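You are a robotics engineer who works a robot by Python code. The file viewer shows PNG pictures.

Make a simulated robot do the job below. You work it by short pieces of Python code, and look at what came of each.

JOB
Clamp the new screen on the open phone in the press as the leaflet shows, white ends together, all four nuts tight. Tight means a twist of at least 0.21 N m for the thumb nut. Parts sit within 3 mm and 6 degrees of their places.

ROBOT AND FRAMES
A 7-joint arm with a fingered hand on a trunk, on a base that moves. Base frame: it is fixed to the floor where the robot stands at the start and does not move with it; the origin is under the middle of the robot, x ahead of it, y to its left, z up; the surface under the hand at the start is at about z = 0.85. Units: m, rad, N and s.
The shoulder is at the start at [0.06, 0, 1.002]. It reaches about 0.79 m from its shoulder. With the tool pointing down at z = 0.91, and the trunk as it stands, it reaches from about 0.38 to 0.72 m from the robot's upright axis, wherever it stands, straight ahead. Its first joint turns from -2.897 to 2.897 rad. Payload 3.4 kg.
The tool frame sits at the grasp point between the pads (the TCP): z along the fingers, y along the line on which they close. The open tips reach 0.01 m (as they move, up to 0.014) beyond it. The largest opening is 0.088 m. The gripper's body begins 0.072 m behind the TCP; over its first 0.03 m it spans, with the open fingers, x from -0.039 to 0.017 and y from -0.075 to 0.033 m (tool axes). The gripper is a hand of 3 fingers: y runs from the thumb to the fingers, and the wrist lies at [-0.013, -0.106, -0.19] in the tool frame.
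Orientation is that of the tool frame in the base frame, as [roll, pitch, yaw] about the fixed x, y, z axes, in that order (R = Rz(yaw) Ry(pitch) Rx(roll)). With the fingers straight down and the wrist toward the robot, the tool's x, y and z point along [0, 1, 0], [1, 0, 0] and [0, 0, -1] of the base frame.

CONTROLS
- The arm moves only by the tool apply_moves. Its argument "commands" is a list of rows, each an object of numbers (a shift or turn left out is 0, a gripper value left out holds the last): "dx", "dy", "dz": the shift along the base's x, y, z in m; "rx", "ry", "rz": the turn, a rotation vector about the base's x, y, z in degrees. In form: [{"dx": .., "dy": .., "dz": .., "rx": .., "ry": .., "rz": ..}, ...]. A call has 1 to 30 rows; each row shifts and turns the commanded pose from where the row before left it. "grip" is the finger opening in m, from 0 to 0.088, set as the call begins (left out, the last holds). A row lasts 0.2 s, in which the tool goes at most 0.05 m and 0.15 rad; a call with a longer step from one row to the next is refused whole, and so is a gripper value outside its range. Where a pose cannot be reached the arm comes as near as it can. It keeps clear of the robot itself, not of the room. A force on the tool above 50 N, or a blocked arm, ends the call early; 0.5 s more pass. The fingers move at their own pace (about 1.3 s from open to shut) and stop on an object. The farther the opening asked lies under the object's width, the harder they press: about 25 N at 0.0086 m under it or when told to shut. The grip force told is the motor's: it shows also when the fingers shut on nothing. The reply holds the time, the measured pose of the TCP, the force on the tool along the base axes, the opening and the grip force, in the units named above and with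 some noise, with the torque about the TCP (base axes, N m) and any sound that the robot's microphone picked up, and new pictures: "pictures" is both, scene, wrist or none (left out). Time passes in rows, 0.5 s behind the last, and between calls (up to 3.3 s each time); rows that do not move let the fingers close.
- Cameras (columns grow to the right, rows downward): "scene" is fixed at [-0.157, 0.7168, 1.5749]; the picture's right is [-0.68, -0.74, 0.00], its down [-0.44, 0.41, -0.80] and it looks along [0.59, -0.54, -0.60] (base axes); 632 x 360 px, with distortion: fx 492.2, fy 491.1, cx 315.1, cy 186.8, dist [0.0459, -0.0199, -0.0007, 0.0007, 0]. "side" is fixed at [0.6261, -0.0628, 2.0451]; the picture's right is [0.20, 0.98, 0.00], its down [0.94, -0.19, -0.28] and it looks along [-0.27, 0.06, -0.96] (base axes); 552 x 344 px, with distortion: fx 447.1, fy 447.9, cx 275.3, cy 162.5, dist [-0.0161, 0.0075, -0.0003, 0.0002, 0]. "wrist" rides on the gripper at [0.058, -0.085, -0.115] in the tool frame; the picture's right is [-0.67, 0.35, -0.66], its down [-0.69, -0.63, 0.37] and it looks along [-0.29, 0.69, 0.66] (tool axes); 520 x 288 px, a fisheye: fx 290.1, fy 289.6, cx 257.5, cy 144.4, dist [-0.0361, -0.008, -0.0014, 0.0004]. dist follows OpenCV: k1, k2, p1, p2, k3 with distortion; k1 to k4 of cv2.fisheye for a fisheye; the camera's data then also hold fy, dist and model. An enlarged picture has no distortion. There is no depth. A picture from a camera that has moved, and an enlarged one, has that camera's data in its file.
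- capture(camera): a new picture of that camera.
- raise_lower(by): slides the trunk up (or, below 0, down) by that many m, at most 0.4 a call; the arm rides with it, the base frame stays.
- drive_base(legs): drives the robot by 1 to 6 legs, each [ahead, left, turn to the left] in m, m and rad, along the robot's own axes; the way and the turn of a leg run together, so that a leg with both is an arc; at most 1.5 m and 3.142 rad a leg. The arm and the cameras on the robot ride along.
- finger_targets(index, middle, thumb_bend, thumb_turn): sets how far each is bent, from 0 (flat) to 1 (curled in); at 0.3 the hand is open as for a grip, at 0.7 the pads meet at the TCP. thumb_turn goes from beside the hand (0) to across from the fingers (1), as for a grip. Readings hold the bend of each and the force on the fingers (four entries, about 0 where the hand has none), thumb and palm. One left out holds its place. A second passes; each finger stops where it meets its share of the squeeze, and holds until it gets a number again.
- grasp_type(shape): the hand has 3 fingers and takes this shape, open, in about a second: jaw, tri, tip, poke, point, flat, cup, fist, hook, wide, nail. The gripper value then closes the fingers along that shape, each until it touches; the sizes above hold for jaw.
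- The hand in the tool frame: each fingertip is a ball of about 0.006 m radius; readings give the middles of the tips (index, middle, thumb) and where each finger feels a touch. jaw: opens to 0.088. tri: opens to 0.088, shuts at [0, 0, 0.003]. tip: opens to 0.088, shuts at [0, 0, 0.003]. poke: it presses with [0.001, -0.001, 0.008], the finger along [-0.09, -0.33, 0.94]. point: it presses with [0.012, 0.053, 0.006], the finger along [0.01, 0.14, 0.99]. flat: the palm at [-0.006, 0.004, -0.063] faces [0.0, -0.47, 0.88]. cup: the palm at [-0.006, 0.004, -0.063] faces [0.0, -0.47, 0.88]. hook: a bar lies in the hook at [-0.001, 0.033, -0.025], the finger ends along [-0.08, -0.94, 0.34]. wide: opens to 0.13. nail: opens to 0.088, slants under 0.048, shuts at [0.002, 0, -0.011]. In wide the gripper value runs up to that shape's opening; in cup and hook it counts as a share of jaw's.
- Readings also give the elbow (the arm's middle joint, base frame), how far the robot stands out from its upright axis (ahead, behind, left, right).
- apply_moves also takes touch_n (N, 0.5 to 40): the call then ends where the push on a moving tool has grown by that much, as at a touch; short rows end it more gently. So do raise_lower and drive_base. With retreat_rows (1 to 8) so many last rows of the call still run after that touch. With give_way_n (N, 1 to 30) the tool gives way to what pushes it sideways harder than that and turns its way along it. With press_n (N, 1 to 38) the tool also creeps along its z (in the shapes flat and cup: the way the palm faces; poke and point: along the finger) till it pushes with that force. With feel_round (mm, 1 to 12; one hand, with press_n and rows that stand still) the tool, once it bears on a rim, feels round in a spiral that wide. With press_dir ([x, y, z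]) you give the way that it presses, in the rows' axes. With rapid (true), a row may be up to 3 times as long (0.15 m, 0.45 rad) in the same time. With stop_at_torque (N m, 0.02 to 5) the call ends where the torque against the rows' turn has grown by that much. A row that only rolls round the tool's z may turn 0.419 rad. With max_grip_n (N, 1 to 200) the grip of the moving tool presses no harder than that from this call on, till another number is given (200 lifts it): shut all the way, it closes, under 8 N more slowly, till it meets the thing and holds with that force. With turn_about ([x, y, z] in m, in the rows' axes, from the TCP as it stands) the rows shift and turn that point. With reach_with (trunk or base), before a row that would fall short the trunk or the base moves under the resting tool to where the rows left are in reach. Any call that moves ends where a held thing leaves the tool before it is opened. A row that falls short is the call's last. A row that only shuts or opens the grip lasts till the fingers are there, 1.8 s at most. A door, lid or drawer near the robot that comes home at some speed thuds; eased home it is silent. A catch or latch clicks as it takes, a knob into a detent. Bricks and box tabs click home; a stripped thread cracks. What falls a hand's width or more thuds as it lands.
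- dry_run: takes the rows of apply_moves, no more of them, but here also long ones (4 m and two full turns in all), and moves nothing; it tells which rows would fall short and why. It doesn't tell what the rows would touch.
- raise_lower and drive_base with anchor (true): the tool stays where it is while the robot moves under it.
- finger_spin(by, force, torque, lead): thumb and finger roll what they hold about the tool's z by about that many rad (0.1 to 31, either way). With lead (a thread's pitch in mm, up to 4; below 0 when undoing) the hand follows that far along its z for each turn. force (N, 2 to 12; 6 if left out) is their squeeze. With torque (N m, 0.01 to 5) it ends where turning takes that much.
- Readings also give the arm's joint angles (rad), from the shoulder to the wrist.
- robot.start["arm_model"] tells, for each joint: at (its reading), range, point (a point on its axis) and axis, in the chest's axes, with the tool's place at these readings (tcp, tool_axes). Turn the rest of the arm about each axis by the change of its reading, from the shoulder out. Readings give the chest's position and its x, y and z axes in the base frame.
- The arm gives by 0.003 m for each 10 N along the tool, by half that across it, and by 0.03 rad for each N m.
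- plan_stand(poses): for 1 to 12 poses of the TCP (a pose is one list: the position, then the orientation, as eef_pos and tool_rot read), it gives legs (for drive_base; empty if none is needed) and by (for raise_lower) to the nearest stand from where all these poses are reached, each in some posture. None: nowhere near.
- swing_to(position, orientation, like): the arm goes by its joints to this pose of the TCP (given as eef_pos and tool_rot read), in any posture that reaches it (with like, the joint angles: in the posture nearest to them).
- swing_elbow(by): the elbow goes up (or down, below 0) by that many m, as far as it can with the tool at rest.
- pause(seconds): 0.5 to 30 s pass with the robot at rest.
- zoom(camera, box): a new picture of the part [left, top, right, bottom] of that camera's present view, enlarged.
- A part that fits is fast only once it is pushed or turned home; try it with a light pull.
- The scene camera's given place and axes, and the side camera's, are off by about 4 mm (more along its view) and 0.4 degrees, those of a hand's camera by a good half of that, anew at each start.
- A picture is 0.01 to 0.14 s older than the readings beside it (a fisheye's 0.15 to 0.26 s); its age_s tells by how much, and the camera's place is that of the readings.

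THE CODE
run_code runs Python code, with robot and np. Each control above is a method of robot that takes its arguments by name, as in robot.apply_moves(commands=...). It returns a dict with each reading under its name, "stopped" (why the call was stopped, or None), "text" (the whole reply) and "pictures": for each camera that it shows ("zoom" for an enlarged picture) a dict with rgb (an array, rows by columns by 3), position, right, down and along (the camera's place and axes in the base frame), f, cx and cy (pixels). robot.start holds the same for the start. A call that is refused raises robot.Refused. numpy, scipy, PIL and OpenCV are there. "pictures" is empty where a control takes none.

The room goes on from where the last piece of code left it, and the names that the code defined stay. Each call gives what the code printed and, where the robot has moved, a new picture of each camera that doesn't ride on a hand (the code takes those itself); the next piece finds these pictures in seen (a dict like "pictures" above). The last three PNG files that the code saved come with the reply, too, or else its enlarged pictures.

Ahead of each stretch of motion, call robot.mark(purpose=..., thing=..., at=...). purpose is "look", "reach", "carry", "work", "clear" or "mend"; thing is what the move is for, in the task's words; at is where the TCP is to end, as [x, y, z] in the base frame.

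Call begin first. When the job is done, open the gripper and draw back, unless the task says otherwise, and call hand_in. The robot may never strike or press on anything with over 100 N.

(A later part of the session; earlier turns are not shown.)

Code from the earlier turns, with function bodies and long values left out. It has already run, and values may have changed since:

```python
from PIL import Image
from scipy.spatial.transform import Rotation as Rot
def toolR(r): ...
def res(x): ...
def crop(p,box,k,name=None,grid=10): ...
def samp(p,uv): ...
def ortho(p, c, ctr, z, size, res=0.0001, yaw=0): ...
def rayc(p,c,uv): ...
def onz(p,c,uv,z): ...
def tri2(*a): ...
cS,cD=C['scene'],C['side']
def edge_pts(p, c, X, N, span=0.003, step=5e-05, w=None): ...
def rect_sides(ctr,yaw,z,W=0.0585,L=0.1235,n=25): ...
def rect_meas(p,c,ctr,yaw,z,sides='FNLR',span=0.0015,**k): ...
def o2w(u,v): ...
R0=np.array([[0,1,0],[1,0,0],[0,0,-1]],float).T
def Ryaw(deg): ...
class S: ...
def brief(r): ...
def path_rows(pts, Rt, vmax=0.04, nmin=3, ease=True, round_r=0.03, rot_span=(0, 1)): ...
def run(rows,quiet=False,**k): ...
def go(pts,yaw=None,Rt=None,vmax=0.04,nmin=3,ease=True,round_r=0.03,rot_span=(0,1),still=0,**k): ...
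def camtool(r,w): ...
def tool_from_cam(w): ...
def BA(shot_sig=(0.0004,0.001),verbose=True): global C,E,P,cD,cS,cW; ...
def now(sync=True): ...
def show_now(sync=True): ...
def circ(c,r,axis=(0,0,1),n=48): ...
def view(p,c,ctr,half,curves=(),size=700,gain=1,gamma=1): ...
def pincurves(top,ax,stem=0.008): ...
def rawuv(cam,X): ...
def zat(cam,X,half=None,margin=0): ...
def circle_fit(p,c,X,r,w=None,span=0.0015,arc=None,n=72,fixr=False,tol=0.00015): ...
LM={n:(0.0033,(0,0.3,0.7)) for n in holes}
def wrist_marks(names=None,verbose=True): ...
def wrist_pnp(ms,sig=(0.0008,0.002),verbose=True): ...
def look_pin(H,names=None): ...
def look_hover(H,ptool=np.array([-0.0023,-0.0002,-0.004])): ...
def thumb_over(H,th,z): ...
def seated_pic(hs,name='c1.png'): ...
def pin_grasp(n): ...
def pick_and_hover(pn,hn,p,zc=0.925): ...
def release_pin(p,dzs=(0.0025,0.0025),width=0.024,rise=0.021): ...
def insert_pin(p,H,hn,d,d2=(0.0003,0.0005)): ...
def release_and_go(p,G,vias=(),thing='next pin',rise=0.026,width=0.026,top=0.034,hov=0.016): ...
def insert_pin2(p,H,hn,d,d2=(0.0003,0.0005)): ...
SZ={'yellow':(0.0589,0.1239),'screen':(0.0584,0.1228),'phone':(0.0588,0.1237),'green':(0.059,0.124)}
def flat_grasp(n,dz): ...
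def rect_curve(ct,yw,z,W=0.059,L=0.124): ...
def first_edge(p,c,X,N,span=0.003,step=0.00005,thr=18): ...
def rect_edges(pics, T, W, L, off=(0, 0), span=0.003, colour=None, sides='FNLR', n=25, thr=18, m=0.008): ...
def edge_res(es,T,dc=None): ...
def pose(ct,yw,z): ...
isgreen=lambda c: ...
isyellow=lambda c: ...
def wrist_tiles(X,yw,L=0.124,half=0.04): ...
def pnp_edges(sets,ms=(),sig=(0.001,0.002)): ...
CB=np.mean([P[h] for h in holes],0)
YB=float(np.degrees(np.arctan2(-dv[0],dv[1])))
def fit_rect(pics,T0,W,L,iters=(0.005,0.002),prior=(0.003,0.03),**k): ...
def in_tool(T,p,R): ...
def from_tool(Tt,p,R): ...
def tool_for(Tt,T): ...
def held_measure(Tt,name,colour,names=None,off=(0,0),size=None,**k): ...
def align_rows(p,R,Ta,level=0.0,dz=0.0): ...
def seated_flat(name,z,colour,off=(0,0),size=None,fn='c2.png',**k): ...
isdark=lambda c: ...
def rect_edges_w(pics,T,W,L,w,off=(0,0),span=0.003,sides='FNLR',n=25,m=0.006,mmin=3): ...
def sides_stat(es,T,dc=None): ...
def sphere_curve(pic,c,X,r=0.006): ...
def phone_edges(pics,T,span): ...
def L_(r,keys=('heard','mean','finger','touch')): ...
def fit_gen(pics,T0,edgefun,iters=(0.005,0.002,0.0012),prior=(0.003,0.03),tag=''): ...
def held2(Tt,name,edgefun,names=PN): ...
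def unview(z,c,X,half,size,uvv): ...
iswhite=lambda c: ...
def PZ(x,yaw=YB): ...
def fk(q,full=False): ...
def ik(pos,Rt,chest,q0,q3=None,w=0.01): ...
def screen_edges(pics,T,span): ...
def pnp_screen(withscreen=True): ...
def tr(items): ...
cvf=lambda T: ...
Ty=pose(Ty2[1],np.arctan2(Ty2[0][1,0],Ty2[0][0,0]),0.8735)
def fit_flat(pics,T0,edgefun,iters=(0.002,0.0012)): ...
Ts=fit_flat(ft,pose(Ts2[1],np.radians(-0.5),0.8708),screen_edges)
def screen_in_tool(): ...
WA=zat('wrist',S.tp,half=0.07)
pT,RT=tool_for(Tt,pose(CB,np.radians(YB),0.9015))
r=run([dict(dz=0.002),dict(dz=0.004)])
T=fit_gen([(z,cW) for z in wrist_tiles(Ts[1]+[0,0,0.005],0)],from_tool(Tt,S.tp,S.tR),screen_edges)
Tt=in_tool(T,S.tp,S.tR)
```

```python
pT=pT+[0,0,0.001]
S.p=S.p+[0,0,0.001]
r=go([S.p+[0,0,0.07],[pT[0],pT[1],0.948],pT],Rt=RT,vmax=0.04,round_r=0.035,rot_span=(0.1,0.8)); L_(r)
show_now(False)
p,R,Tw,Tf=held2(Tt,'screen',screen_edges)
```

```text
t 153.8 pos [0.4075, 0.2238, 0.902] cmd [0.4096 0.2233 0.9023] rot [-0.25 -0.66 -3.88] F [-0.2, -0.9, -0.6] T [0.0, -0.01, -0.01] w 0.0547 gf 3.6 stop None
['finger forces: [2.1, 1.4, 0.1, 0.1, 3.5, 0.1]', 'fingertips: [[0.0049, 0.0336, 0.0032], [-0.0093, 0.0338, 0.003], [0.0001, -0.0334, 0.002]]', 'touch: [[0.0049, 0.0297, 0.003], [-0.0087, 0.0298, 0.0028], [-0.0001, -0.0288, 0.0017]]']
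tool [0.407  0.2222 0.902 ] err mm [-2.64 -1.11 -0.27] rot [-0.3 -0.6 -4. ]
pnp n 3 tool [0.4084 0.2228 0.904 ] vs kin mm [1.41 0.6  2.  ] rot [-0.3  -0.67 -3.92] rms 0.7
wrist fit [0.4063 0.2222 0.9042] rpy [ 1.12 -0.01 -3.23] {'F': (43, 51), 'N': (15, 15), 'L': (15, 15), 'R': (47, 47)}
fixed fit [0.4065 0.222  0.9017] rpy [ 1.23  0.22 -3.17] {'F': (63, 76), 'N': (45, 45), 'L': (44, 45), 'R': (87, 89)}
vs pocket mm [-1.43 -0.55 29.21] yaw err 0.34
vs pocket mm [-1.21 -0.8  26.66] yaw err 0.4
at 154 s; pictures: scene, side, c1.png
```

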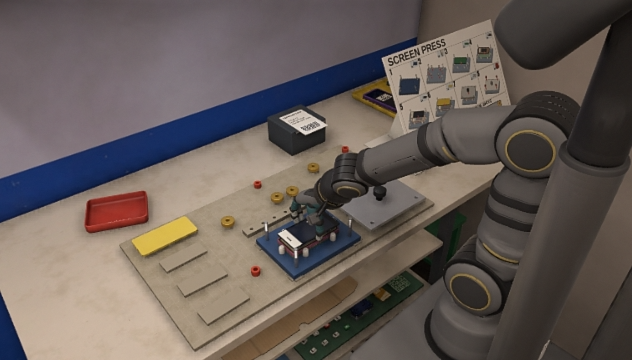

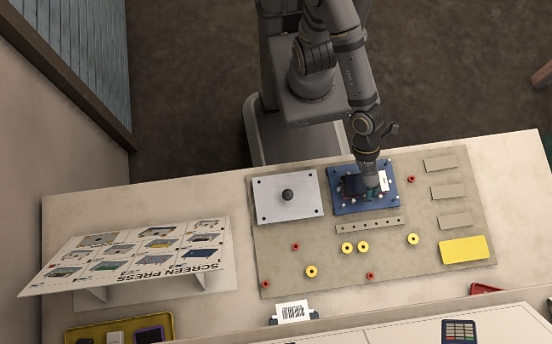

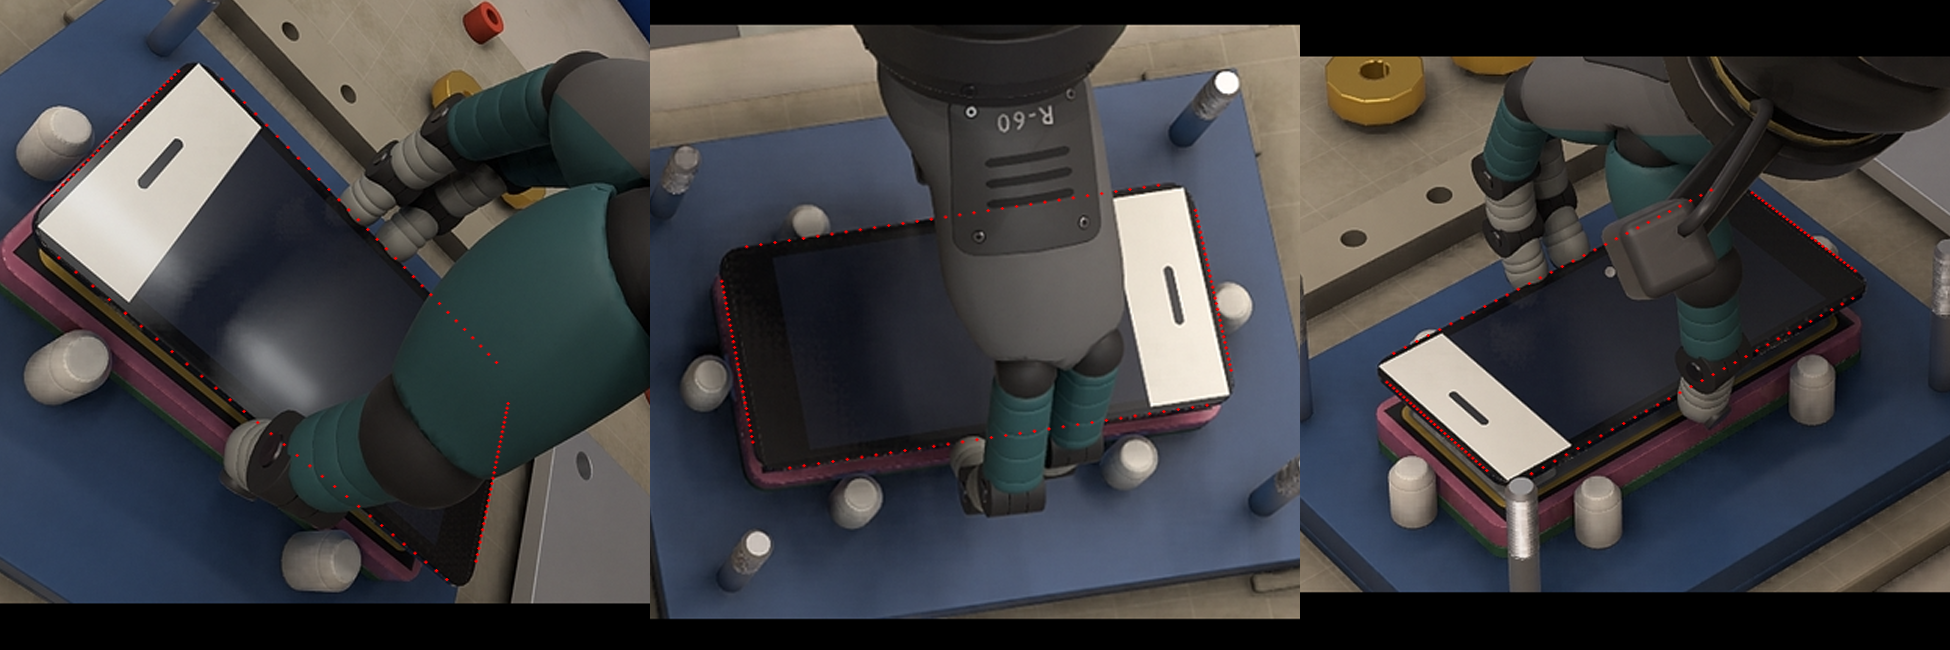

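```python
p=p+[0,0,Tf[1][2]-Tw[1][2]]
Ta=Tf; Tt=in_tool(Ta,p,R)
rows=align_rows(p,R,Ta,level=0.8,dz=-0.002)+[dict(dz=-0.0025)]*2+[dict(dz=-0.0018)]*2
r=run(rows,touch_n=2); L_(r)
show_now(False)
p,R,Tw,Tf=held2(Tt,'screen',screen_edges)
```

```text
t 155.4 pos [0.4109, 0.2235, 0.8923] cmd [0.4096 0.2236 0.8908] rot [-1.3  -1.07 -4.44] F [0.1, 0.1, -0.1] T [0.0, 0.02, -0.02] w 0.0547 gf 3.4 stop None
['finger forces: [2.1, 1.4, 0.1, 0.0, 3.6, 0.0]', 'fingertips: [[0.0049, 0.0336, 0.0032], [-0.0093, 0.0338, 0.003], [0.0001, -0.0334, 0.002]]', 'touch: [[0.0041, 0.0294, 0.0025], [-0.0089, 0.0297, 0.0026], [0.0001, -0.0302, 0.0038]]']
tool [0.41   0.2235 0.8917] err mm [ 0.33 -0.11  0.87] rot [-1.33 -1.   -4.46]
pnp n 5 tool [0.4105 0.2234 0.8928] vs kin mm [ 0.53 -0.07  1.1 ] rot [-1.22 -1.01 -4.36] rms 0.61
wrist fit [0.4083 0.2229 0.8931] rpy [ 0.17 -0.42 -3.72] {'F': (42, 50), 'N': (15, 15), 'L': (15, 15), 'R': (46, 47)}
fixed fit [0.4086 0.2227 0.8916] rpy [ 0.18 -0.24 -3.61] {'F': (71, 82), 'N': (31, 34), 'L': (45, 45), 'R': (82, 87)}
vs pocket mm [ 0.63  0.07 18.03] yaw err -0.15
vs pocket mm [ 0.87 -0.04 16.61] yaw err -0.04
at 155 s; pictures: scene, side, c1.png
```

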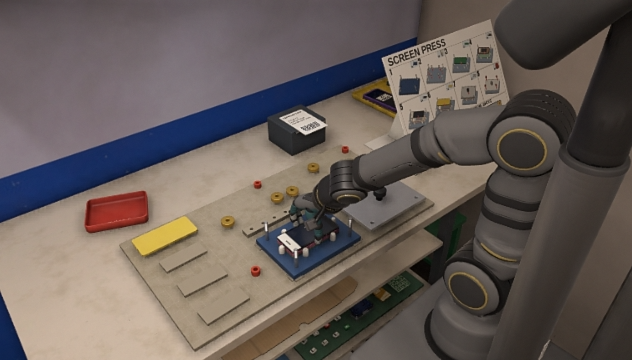

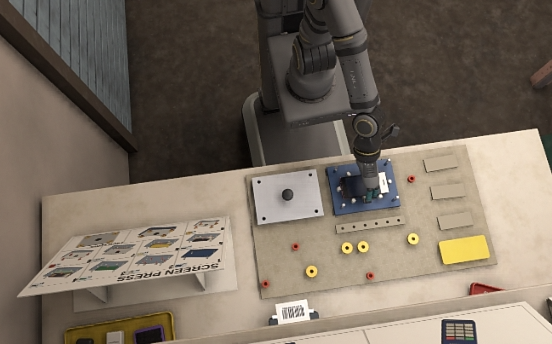

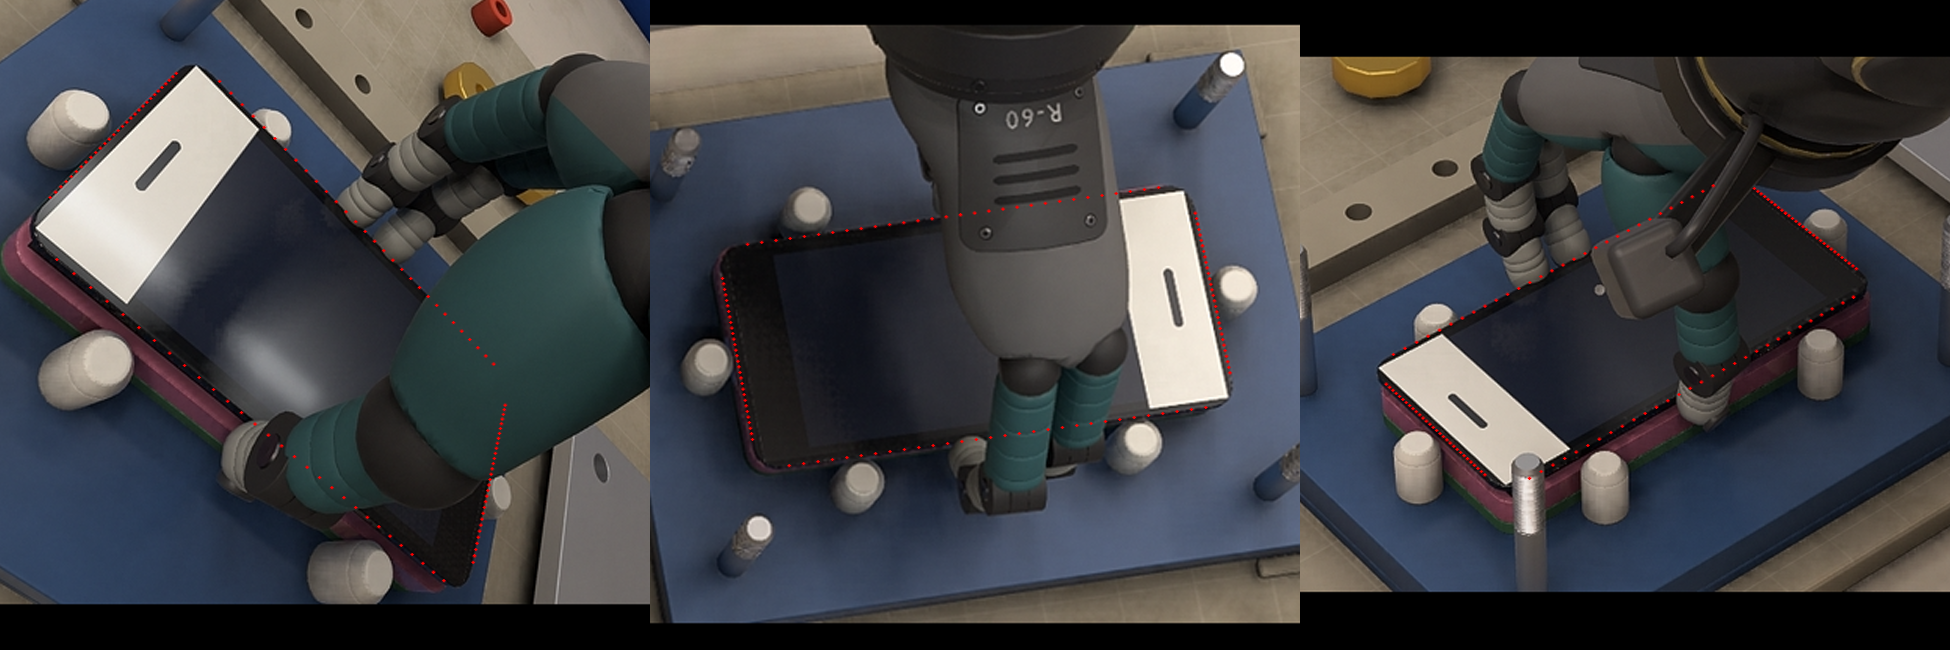

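```python
robot.mark(purpose='carry',thing='new screen',at=[0.4088,0.2236,0.8897])
run([dict(dx=-0.0006,dz=-0.0004),dict(dx=-0.0005,dz=-0.0006),dict(dx=0),dict(dx=0)])
L_(S.last)
show_now(False)
p,R,Tw,Tf=held2(Tt,'screen',screen_edges)
```

```text
t 156.2 pos [0.4086, 0.2237, 0.8915] cmd [0.4085 0.2236 0.8898] rot [-1.3  -1.07 -4.44] F [0.3, -0.3, 0.3] T [0.0, -0.01, 0.0] w 0.0547 gf 4.0 stop None
['mean force: [-0.12, 0.4, -0.28]', 'finger forces: [2.1, 1.5, 0.1, 0.1, 3.5, 0.1]', 'fingertips: [[0.0049, 0.0336, 0.0032], [-0.0093, 0.0338, 0.003], [0.0001, -0.0334, 0.002]]', 'touch: [[0.0051, 0.0291, 0.0024], [-0.0092, 0.0296, 0.0029], [-0.0001, -0.0289, 0.0022]]']
tool [0.4083 0.2234 0.8908] err mm [-0.26 -0.19  1.  ] rot [-1.25 -1.01 -4.49]
pnp n 5 tool [0.4092 0.2232 0.8901] vs kin mm [ 0.93 -0.17 -0.75] rot [-1.15 -1.07 -4.41] rms 0.49
wrist fit [0.4071 0.2227 0.8903] rpy [-0.47 -0.33 -3.63] {'F': (41, 49), 'N': (15, 15), 'L': (15, 15), 'R': (45, 47)}
fixed fit [0.4072 0.2224 0.8901] rpy [-0.66 -0.1  -3.68] {'F': (68, 82), 'N': (26, 32), 'L': (44, 45), 'R': (79, 85)}
vs pocket mm [-0.64 -0.04 15.32] yaw err -0.06
vs pocket mm [-0.47 -0.35 15.04] yaw err -0.1
at 156 s; pictures: scene, side, c1.png
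```

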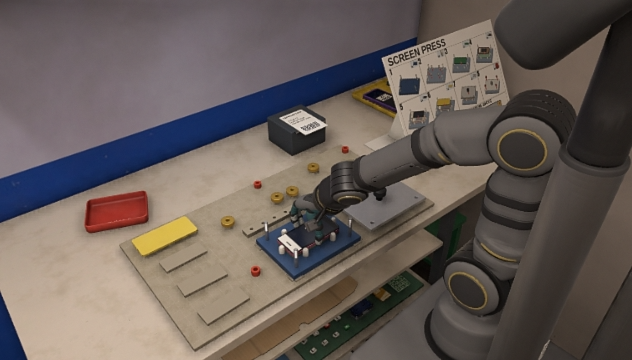

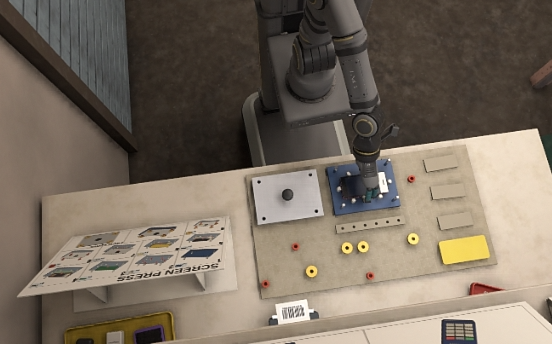

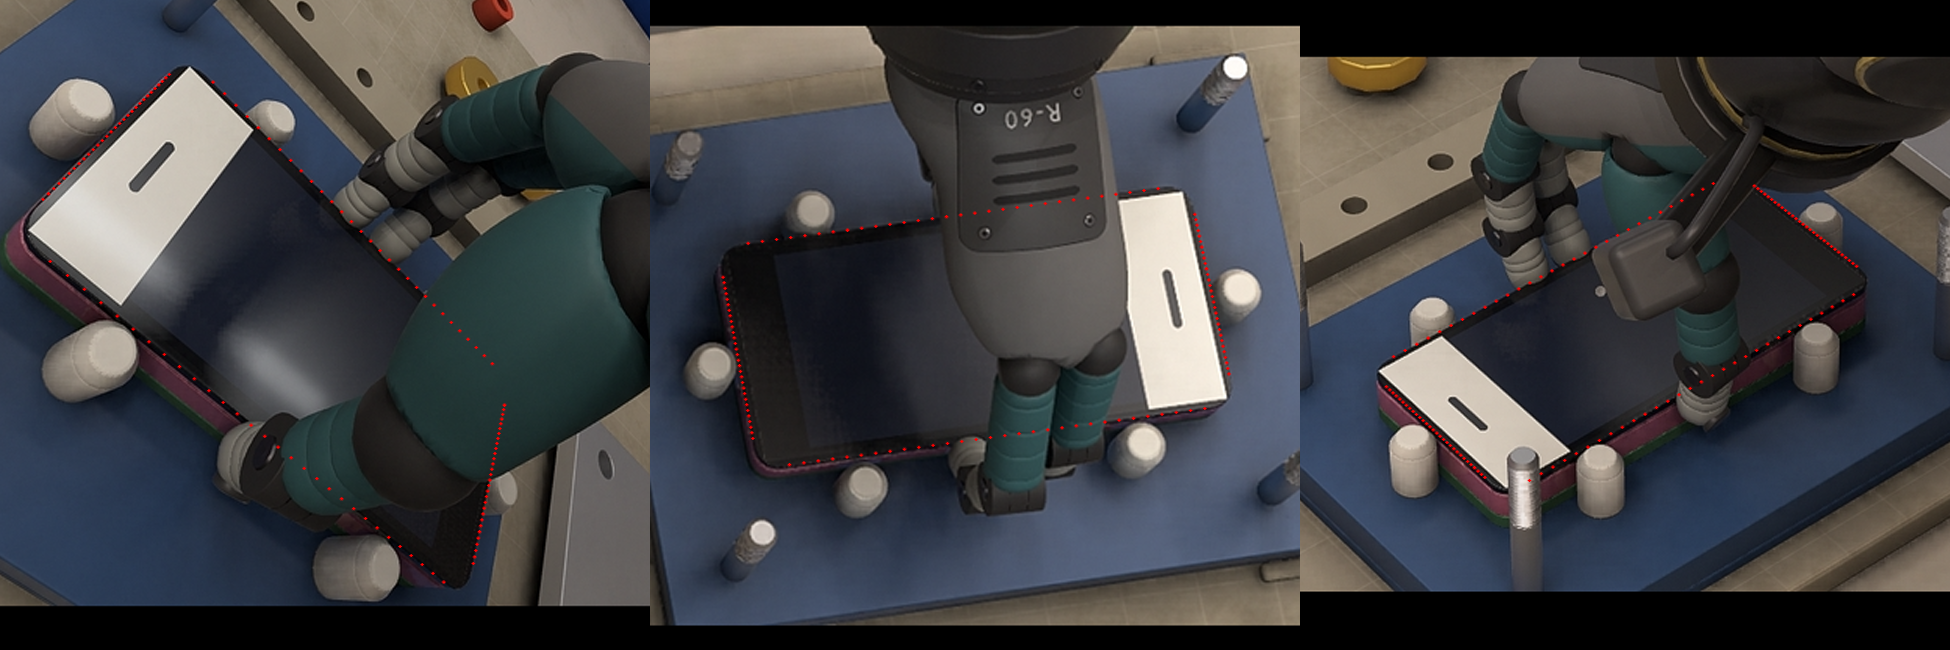

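```python
run([dict(dz=-0.0006),dict(dx=0),dict(dx=0)])
L_(S.last)
robot.mark(purpose='clear',thing='new screen',at=[0.4085,0.2236,0.8892])
run([dict(dx=0)]*3,grip=0.066)
L_(S.last)
show_now(False)
T0=pose(CB,np.radians(YB),0.8892)
ft=[(zat('side',T0[1]),cD)]+[(zat('scene',T0[1]+T0[0]@[0,s,0]),cS) for s in(0.03,-0.03)]
Ts=fit_gen(ft,T0,screen_edges,iters=(0.0025,0.0015,0.0012),tag='seat')
print(((Ts[1]-CB)*1000).round(2))
cv=[(np.vstack([v[0] for v in rect_sides((0,0),0,0,*SZ['screen'],n=30).values()])@Ts[0].T+Ts[1],(255,0,0))]
WA=zat('wrist',Ts[1],half=0.075)
Image.fromarray(np.hstack([view(WA,cW,Ts[1],0.075,[],size=650),view(ft[0][0],cD,Ts[1],0.085,cv,size=650),view(zat('scene',Ts[1],half=0.07),cS,Ts[1],0.085,cv,size=650)])).save('c1.png')
```

```text
t 156.9 pos [0.4086, 0.2237, 0.8915] cmd [0.4085 0.2236 0.8892] rot [-1.3  -1.07 -4.44] F [0.7, 0.2, 0.1] T [0.0, -0.01, -0.01] w 0.0547 gf 2.5 stop None
['mean force: [0.29, -0.45, -0.29]', 'finger forces: [2.0, 1.6, 0.1, 0.0, 3.3, 0.0]', 'fingertips: [[0.0049, 0.0336, 0.0032], [-0.0093, 0.0338, 0.003], [0.0001, -0.0334, 0.002]]', 'touch: [[0.0051, 0.0296, 0.0028], [-0.0085, 0.03, 0.0026], [-0.0001, -0.0289, 0.0021]]']
t 158.5 pos [0.4085, 0.2237, 0.8916] cmd [0.4085 0.2236 0.8892] rot [-1.3  -1.07 -4.44] F [0.5, -0.5, 0.5] T [-0.01, -0.02, 0.0] w 0.0651 gf 0.0 stop None
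['mean force: [0.07, 0.11, 0.16]', 'finger forces: [0.1, 0.0, 0.0, 0.0, 0.0, 0.0]', 'fingertips: [[0.005, 0.0393, 0.0029], [-0.009, 0.0392, 0.0024], [-0.0002, -0.0396, 0.0024]]']
tool [0.4082 0.2233 0.8909] err mm [-0.38 -0.22  1.61] rot [-1.26 -1.01 -4.5 ]
seat fit [0.4073 0.2225 0.8889] rpy [ 0.23  0.18 -3.54] {'F': (78, 81), 'N': (33, 38), 'L': (39, 45), 'R': (81, 86)}
[-0.42 -0.34 13.86]
at 159 s; pictures: scene, side, c1.png
```

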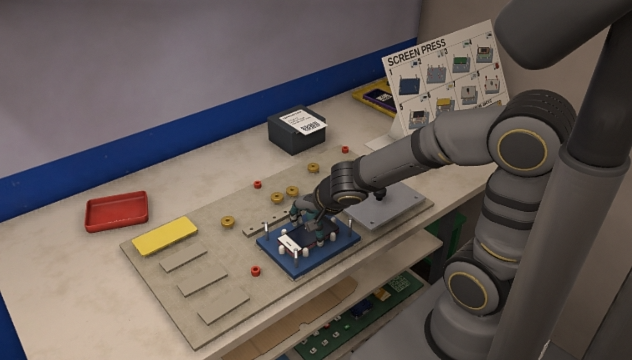

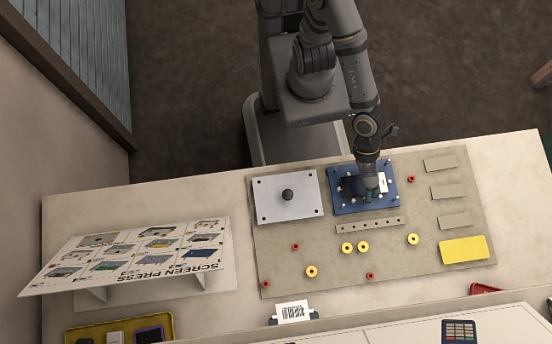

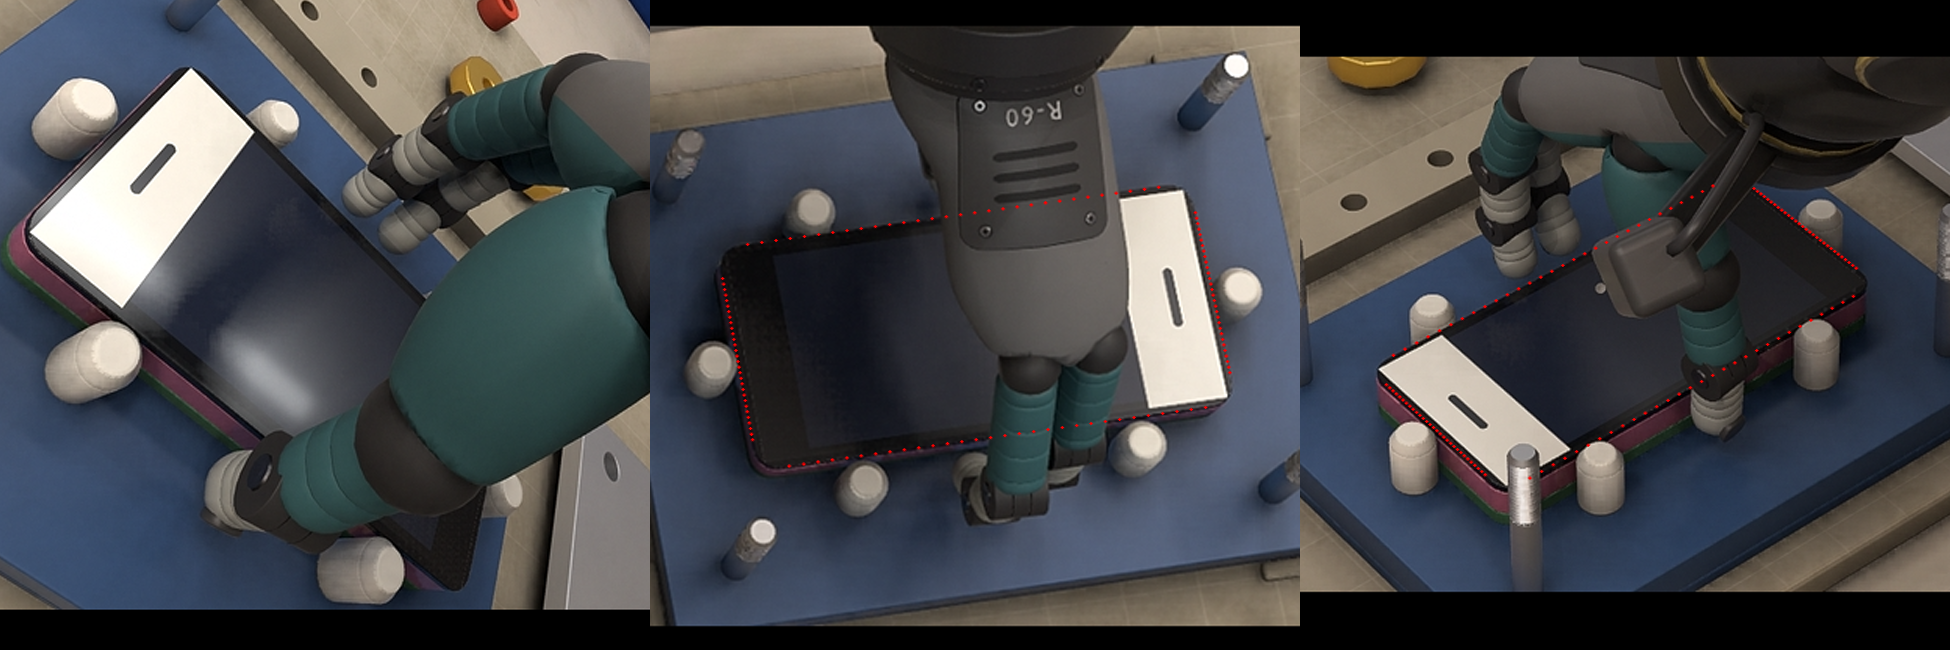

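```python
ft=[(zat('side',Ty[1]),cD),(zat('scene',Ty[1],half=0.07),cS)]+[(zat('scene',Ty[1]+Ty[0]@[0,s,0]),cS) for s in(0.03,-0.03)]
Ty=fit_rect(ft,Ty,*SZ['yellow'],iters=(0.003,0.0015),colour=isyellow)
now()
yw=np.degrees(np.arctan2(Ty[0][1,0],Ty[0][0,0]))
Rt=Rot.from_euler('y',-0.6,degrees=True).as_matrix()@Ryaw(yw)
tg=np.array([Ty[1][0]+0.0005,Ty[1][1],0.888])
pts=[[S.p[0],S.p[1],0.952],[0.53,0.35,0.952],[tg[0],tg[1],0.925],tg]
rows=path_rows(pts,Rt,vmax=0.045,rot_span=(0.25,0.9))
print(len(rows)); print(robot.dry_run(commands=rows)['text'])
print(list(LM))
```

```text
rect [0.623  0.4369 0.8734] rpy [ 0.09 -0.02 -3.15] {'F': (100, 100), 'N': (99, 100), 'L': (100, 100), 'R': (94, 100)}
13
every row is in reach
fingertips at the last pose, as now bent (base frame): [[0.663, 0.441, 0.885], [0.662, 0.427, 0.885], [0.584, 0.44, 0.885]]
['sFL', 'sFR', 'sNL', 'sNR', 'r1', 'r2', 'r3', 'r4', 'qhFR', 'qhR', 'qhNR', 'qhNL', 'qhFL', 'qhL']
at 159 s; pictures: scene, side, 1045_zoom.png, 1046_zoom.png, 1047_zoom.png
```

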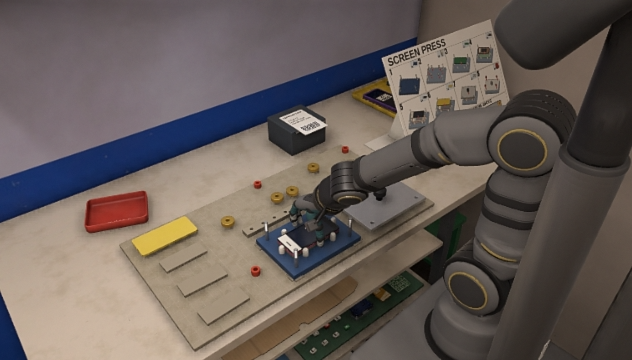

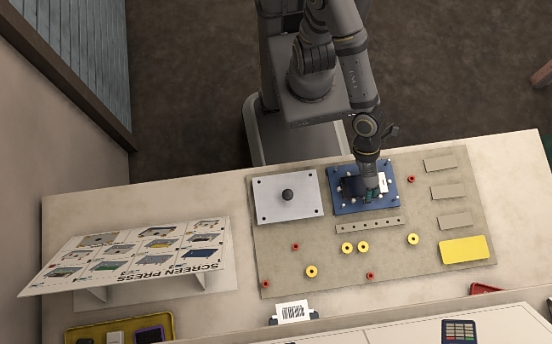

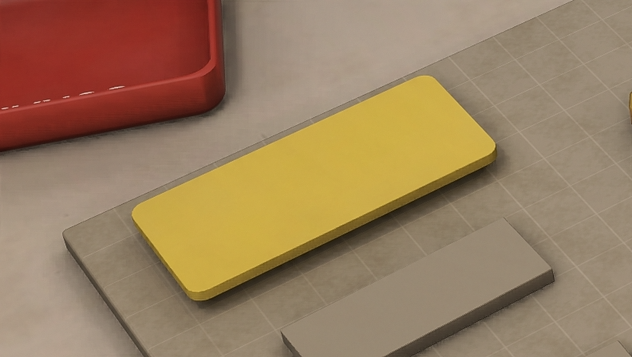

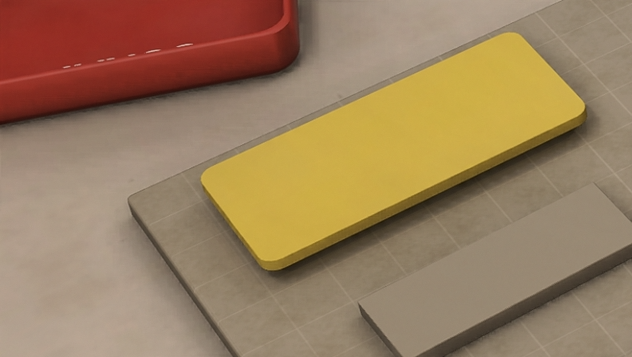

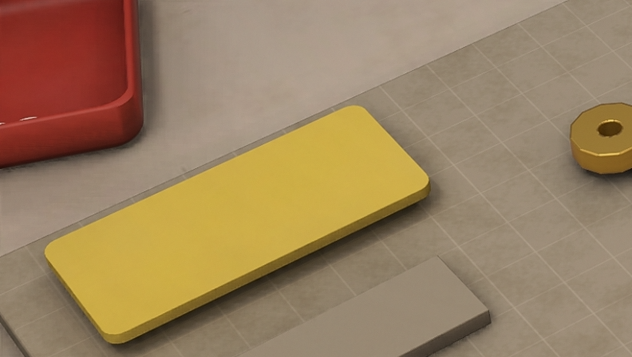

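```python
robot.mark(purpose='reach',thing='yellow pad',at=[float(tg[0]),float(tg[1]),0.8725])
run(rows+[dict(dx=0)],grip=0.07)
show_now(False)
def pad_pnp(T,W,L,colour):
    cw=cW
    for span in (0.005,0.002):
        wt=[(z,cw) for z in wrist_tiles(T[1],np.arctan2(T[0][1,0],T[0][0,0]))]
        es=rect_edges(wt,T,W,L,span=span,colour=colour)
        es=[(e[0],cW)+tuple(e[2:]) for e in es]
        p,R,cw=pnp_edges([(es,T)],sig=(0.0015,0.002))
    Tt=in_tool(T,p,R)
    print('pad in tool mm',(Tt[1]*1000).round(2),'rot',Rot.from_matrix(R0@Tt[0]).as_rotvec(degrees=True).round(2))
    cv=[(np.vstack([v[0] for v in rect_sides((0,0),0,0,W,L,n=30).values()])@T[0].T+T[1],(255,0,0))]
    WA=zat('wrist',T[1],half=0.075)
    Image.fromarray(np.hstack([view(WA,cw,T[1],0.075,cv,size=650),view(zat('side',T[1]),cD,T[1],0.085,cv,size=650),view(zat('scene',T[1],half=0.07),cS,T[1],0.085,cv,size=650)])).save('c1.png')
    return p,R,Tt
p,R,Tt=pad_pnp(Ty,*SZ['yellow'],isyellow)
```

```text
t 161.7 pos [0.6241, 0.4386, 0.8869] cmd [0.6235 0.4369 0.888 ] rot [-0.07 -0.49 -3.02] F [0.0, -0.8, 0.4] T [0.03, 0.0, -0.03] w 0.0687 gf 0.2 stop None
tool [0.6236 0.438  0.886 ] err mm [ 0.12  1.1  -2.01] rot [ 0.15 -0.58 -3.05]
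pnp tool [0.6246 0.4382 0.8861] vs kin mm [1.01 0.15 0.13] rot [ 0.11 -0.54 -2.99] med 0.13 n 110
pnp tool [0.6246 0.4382 0.8861] vs kin mm [1.01 0.14 0.13] rot [ 0.11 -0.54 -2.98] med 0.12 n 106
pad in tool mm [-1.35 -1.69 12.73] rot [-0.03  0.52 -0.17]
at 162 s; pictures: scene, side, c1.png
```

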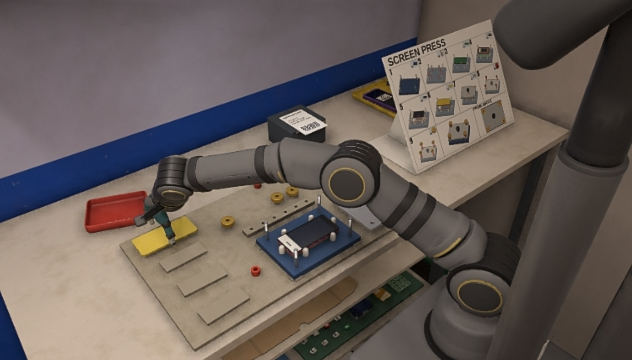

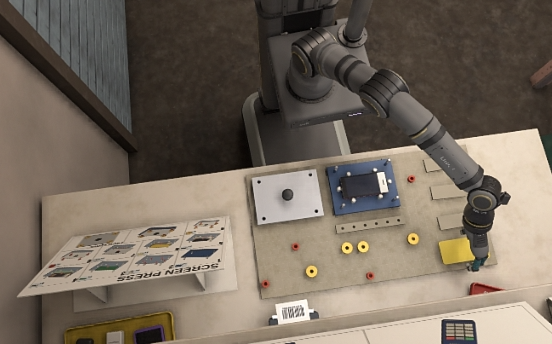

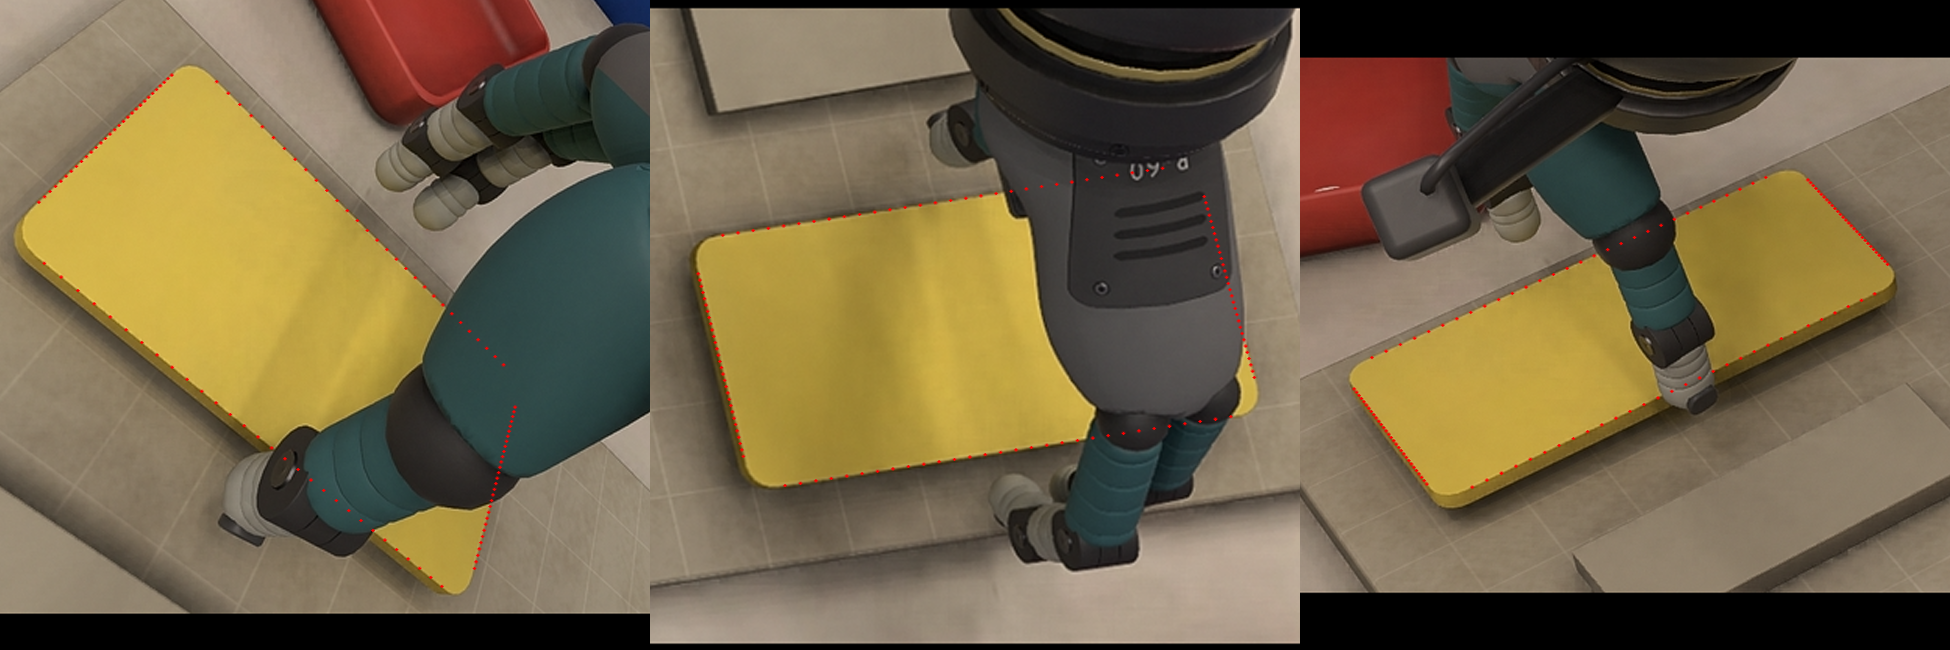

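```python
go(S.p+[0,0,-0.0140],still=2)
L_(S.last)
show_now(False)
p,R,Tt=pad_pnp(Ty,*SZ['yellow'],isyellow)
```

```text
t 162.8 pos [0.6229, 0.438, 0.8733] cmd [0.6235 0.4369 0.874 ] rot [-0.07 -0.49 -3.02] F [-0.3, 0.5, 0.7] T [0.0, 0.02, -0.03] w 0.0687 gf 0.0 stop None
['mean force: [-0.2, -0.33, 0.1]', 'finger forces: [0.0, 0.0, 0.0, 0.1, 0.0, 0.0]', 'fingertips: [[0.0051, 0.0413, 0.0031], [-0.0095, 0.0408, 0.0028], [-0.0002, -0.042, 0.0018]]']
tool [0.6246 0.4377 0.8725] err mm [ 1.06  0.82 -1.5 ] rot [ 0.1  -0.62 -3.18]
pnp tool [0.6247 0.4382 0.8724] vs kin mm [ 0.12  0.44 -0.07] rot [ 0.11 -0.63 -3.1 ] med 0.15 n 115
pnp tool [0.6247 0.4382 0.8724] vs kin mm [ 0.13  0.43 -0.09] rot [ 0.12 -0.6  -3.1 ] med 0.14 n 113
pad in tool mm [-1.34 -1.61 -0.99] rot [-0.04  0.57 -0.06]
at 163 s; pictures: scene, side, c1.png
```

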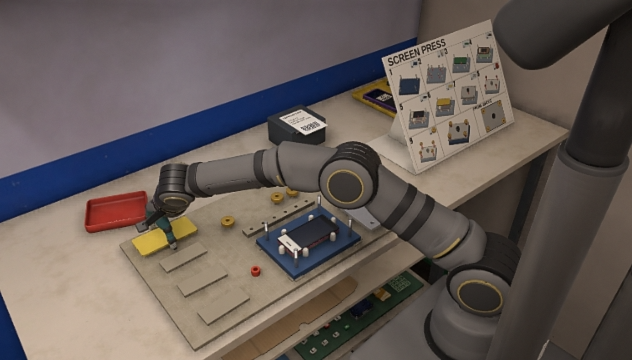

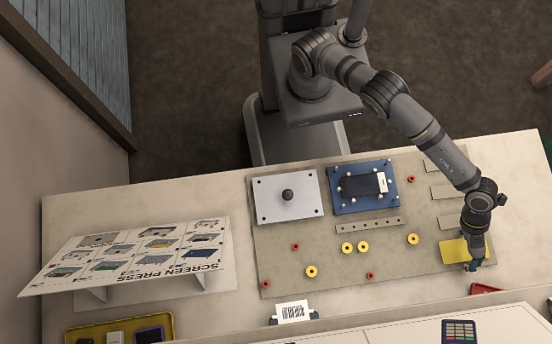

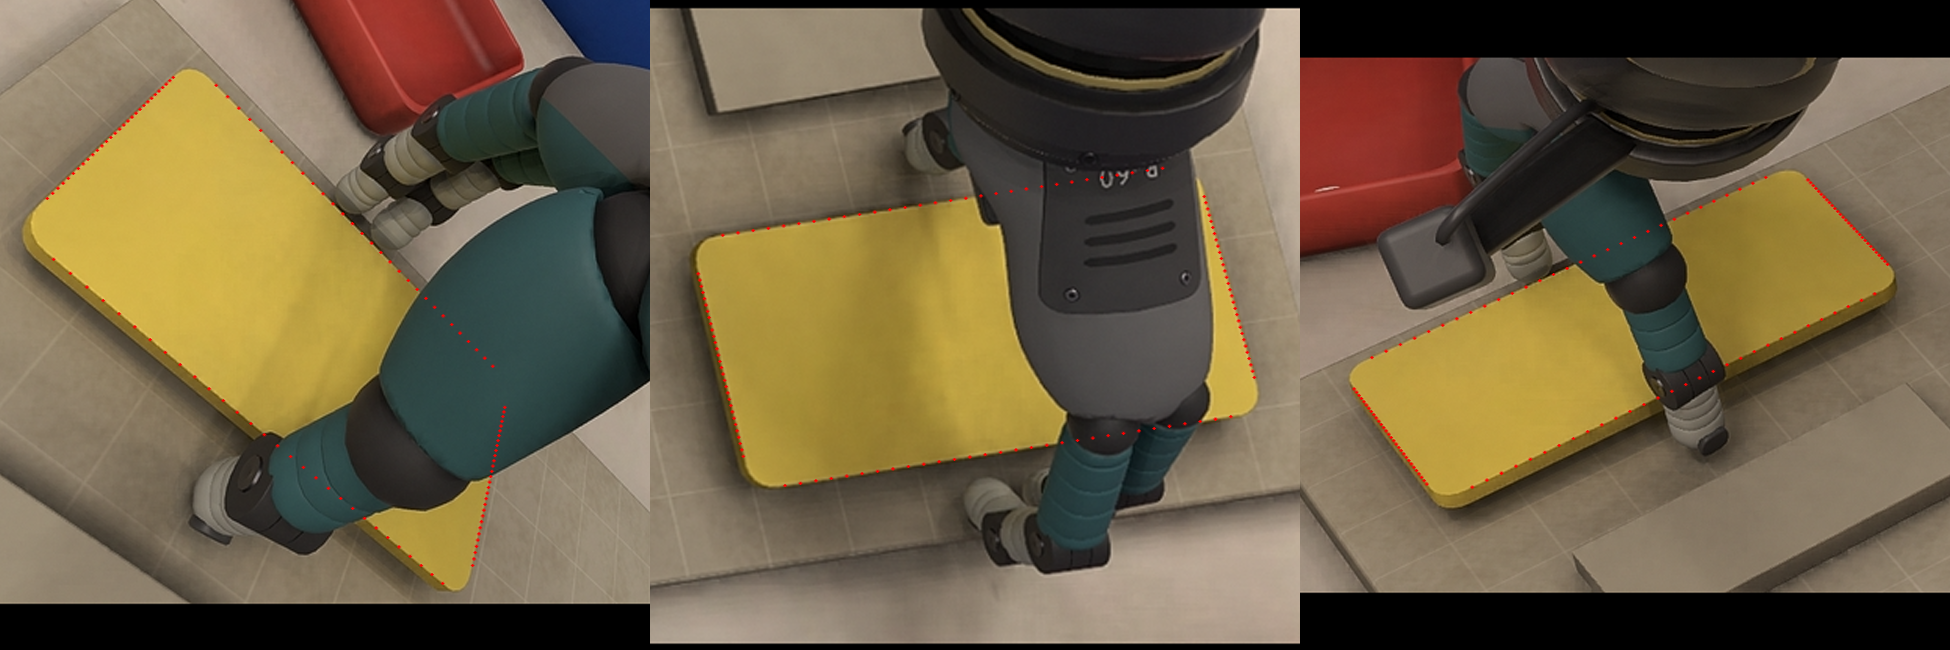

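```python
run([dict(dx=0)]*3,grip=0.0,max_grip_n=4.5)
L_(S.last)
show_now(False)
yedges=lambda pics,T,span: rect_edges(pics,T,*SZ['yellow'],span=span,colour=isyellow)
ft=[(zat('side',Ty[1]),cD)]+[(zat('scene',Ty[1]+Ty[0]@[0,s,0]),cS) for s in(0.03,-0.03)]
Ty2=fit_gen(ft,Ty,yedges,tag='fixed')
p,R,Tt=pad_pnp(Ty2,*SZ['yellow'],isyellow)
```

```text
t 164.0 pos [0.6229, 0.4379, 0.8734] cmd [0.6235 0.4369 0.874 ] rot [-0.07 -0.49 -3.02] F [-0.3, 0.2, 0.2] T [0.03, -0.02, 0.01] w 0.0537 gf 5.3 stop None
['mean force: [-0.04, -0.12, 0.17]', 'finger forces: [3.0, 1.1, 0.0, 0.0, 4.2, 0.0]', 'fingertips: [[0.0055, 0.0327, 0.0032], [-0.0095, 0.0336, 0.0028], [0.0001, -0.0345, 0.0019]]', 'touch: [[0.0054, 0.0295, 0.0035], [-0.0096, 0.0283, 0.0033], [0.0, -0.0298, 0.0018]]']
tool [0.6245 0.4376 0.8726] err mm [ 1.04  0.71 -1.41] rot [ 0.1  -0.61 -3.19]
fixed fit [0.6221 0.4372 0.8735] rpy [ 0.19  0.12 -2.99] {'F': (51, 57), 'N': (54, 54), 'L': (74, 74), 'R': (75, 75)}
pnp tool [0.625  0.4375 0.8724] vs kin mm [ 0.41 -0.12 -0.14] rot [ 0.14 -0.72 -3.  ] med 0.16 n 111
pnp tool [0.625  0.4375 0.8724] vs kin mm [ 0.41 -0.12 -0.15] rot [ 0.13 -0.71 -3.01] med 0.14 n 112
pad in tool mm [-0.5  -2.81 -1.1 ] rot [0.04 0.82 0.02]
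at 164 s; pictures: scene, side, c1.png
```

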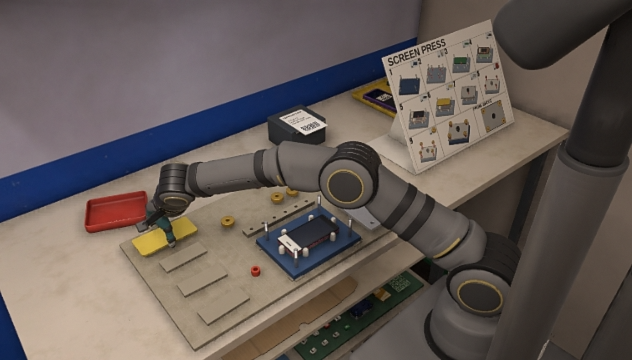

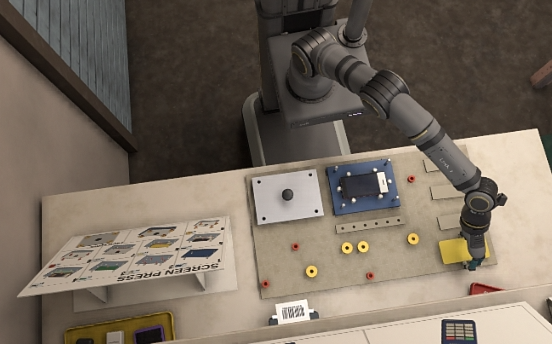

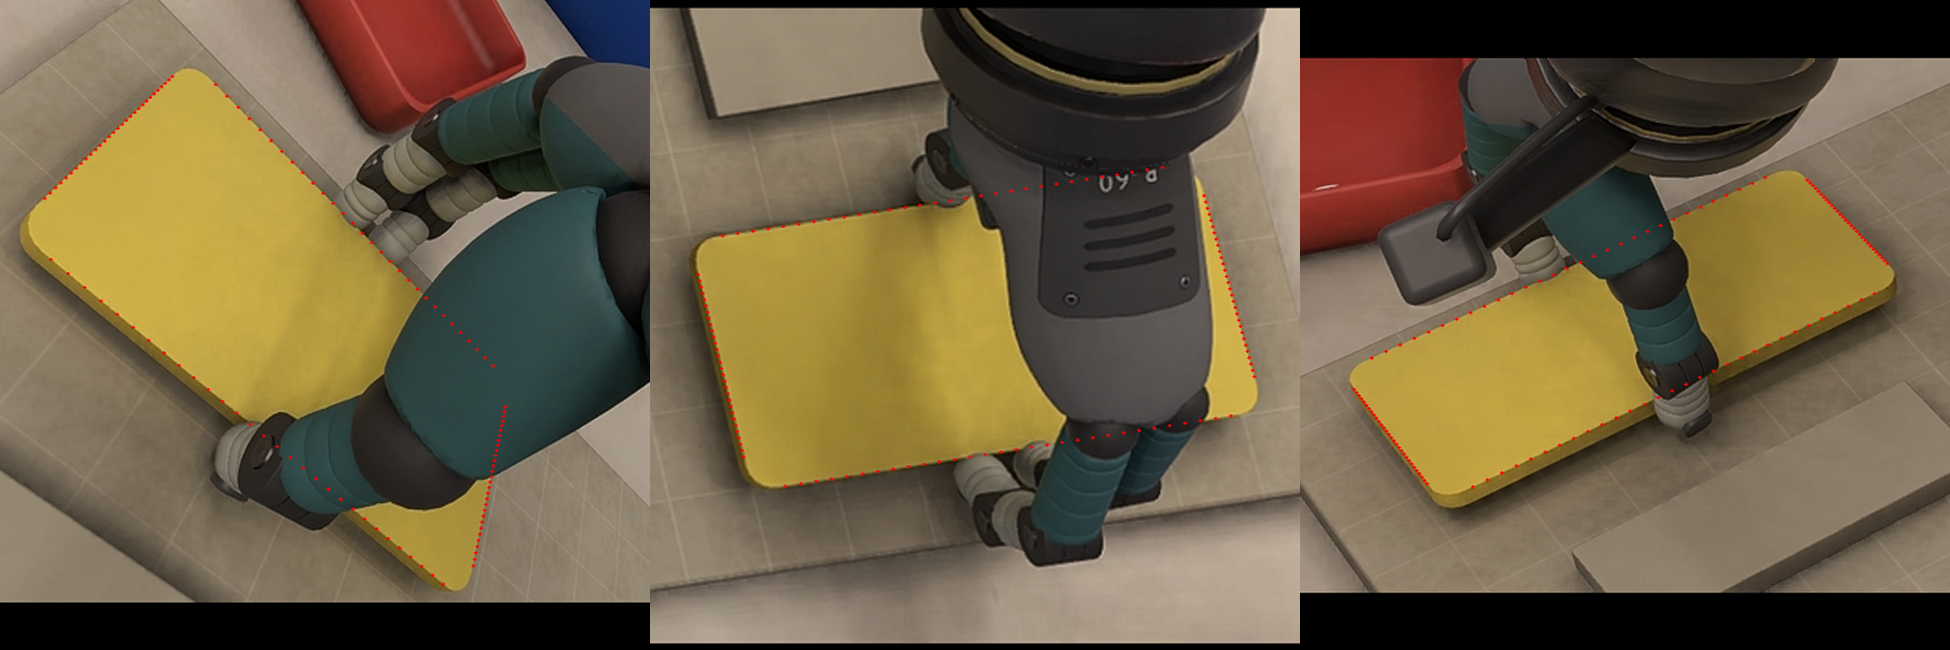

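```python
robot.mark(purpose='carry',thing='yellow pad',at=[0.4098,0.2228,0.8945])
go(S.p+[0,0,0.018],still=1)
L_(S.last)
show_now(False)
T0=from_tool(Tt,S.tp,S.tR)
ft=[(zat('side',T0[1]),cD)]+[(zat('scene',T0[1]+T0[0]@[0,s,0]),cS) for s in(0.03,-0.03)]
Ty3=fit_gen(ft,T0,yedges,tag='fixed')
p,R,Tt=pad_pnp(Ty3,*SZ['yellow'],isyellow)
```

```text
t 165.1 pos [0.625, 0.4385, 0.8914] cmd [0.6235 0.4369 0.892 ] rot [ 0.1  -0.5  -3.08] F [0.1, -0.4, -0.1] T [0.03, 0.0, -0.04] w 0.0537 gf 4.7 stop None
['finger forces: [3.0, 1.3, 0.0, 0.1, 4.5, 0.0]', 'fingertips: [[0.0055, 0.0327, 0.0032], [-0.0095, 0.0336, 0.0028], [0.0001, -0.0345, 0.0019]]', 'touch: [[0.0043, 0.0285, 0.003], [-0.0093, 0.0289, 0.0032], [-0.0001, -0.0294, 0.0022]]']
tool [0.6249 0.4379 0.8915] err mm [ 1.42  0.98 -0.5 ] rot [ 0.05 -0.51 -3.2 ]
fixed fit [0.6224 0.437  0.8918] rpy [-0.91 -0.09 -2.72] {'F': (47, 55), 'N': (53, 53), 'L': (69, 69), 'R': (75, 75)}
pnp tool [0.625  0.4375 0.8907] vs kin mm [ 0.07 -0.38 -0.76] rot [ 0.18 -0.71 -3.02] med 0.15 n 113
pnp tool [0.625  0.4375 0.8907] vs kin mm [ 0.08 -0.38 -0.79] rot [ 0.18 -0.69 -3.03] med 0.18 n 113
pad in tool mm [-0.61 -2.58 -1.16] rot [-1.11  0.6   0.32]
at 165 s; pictures: scene, side, c1.png
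```

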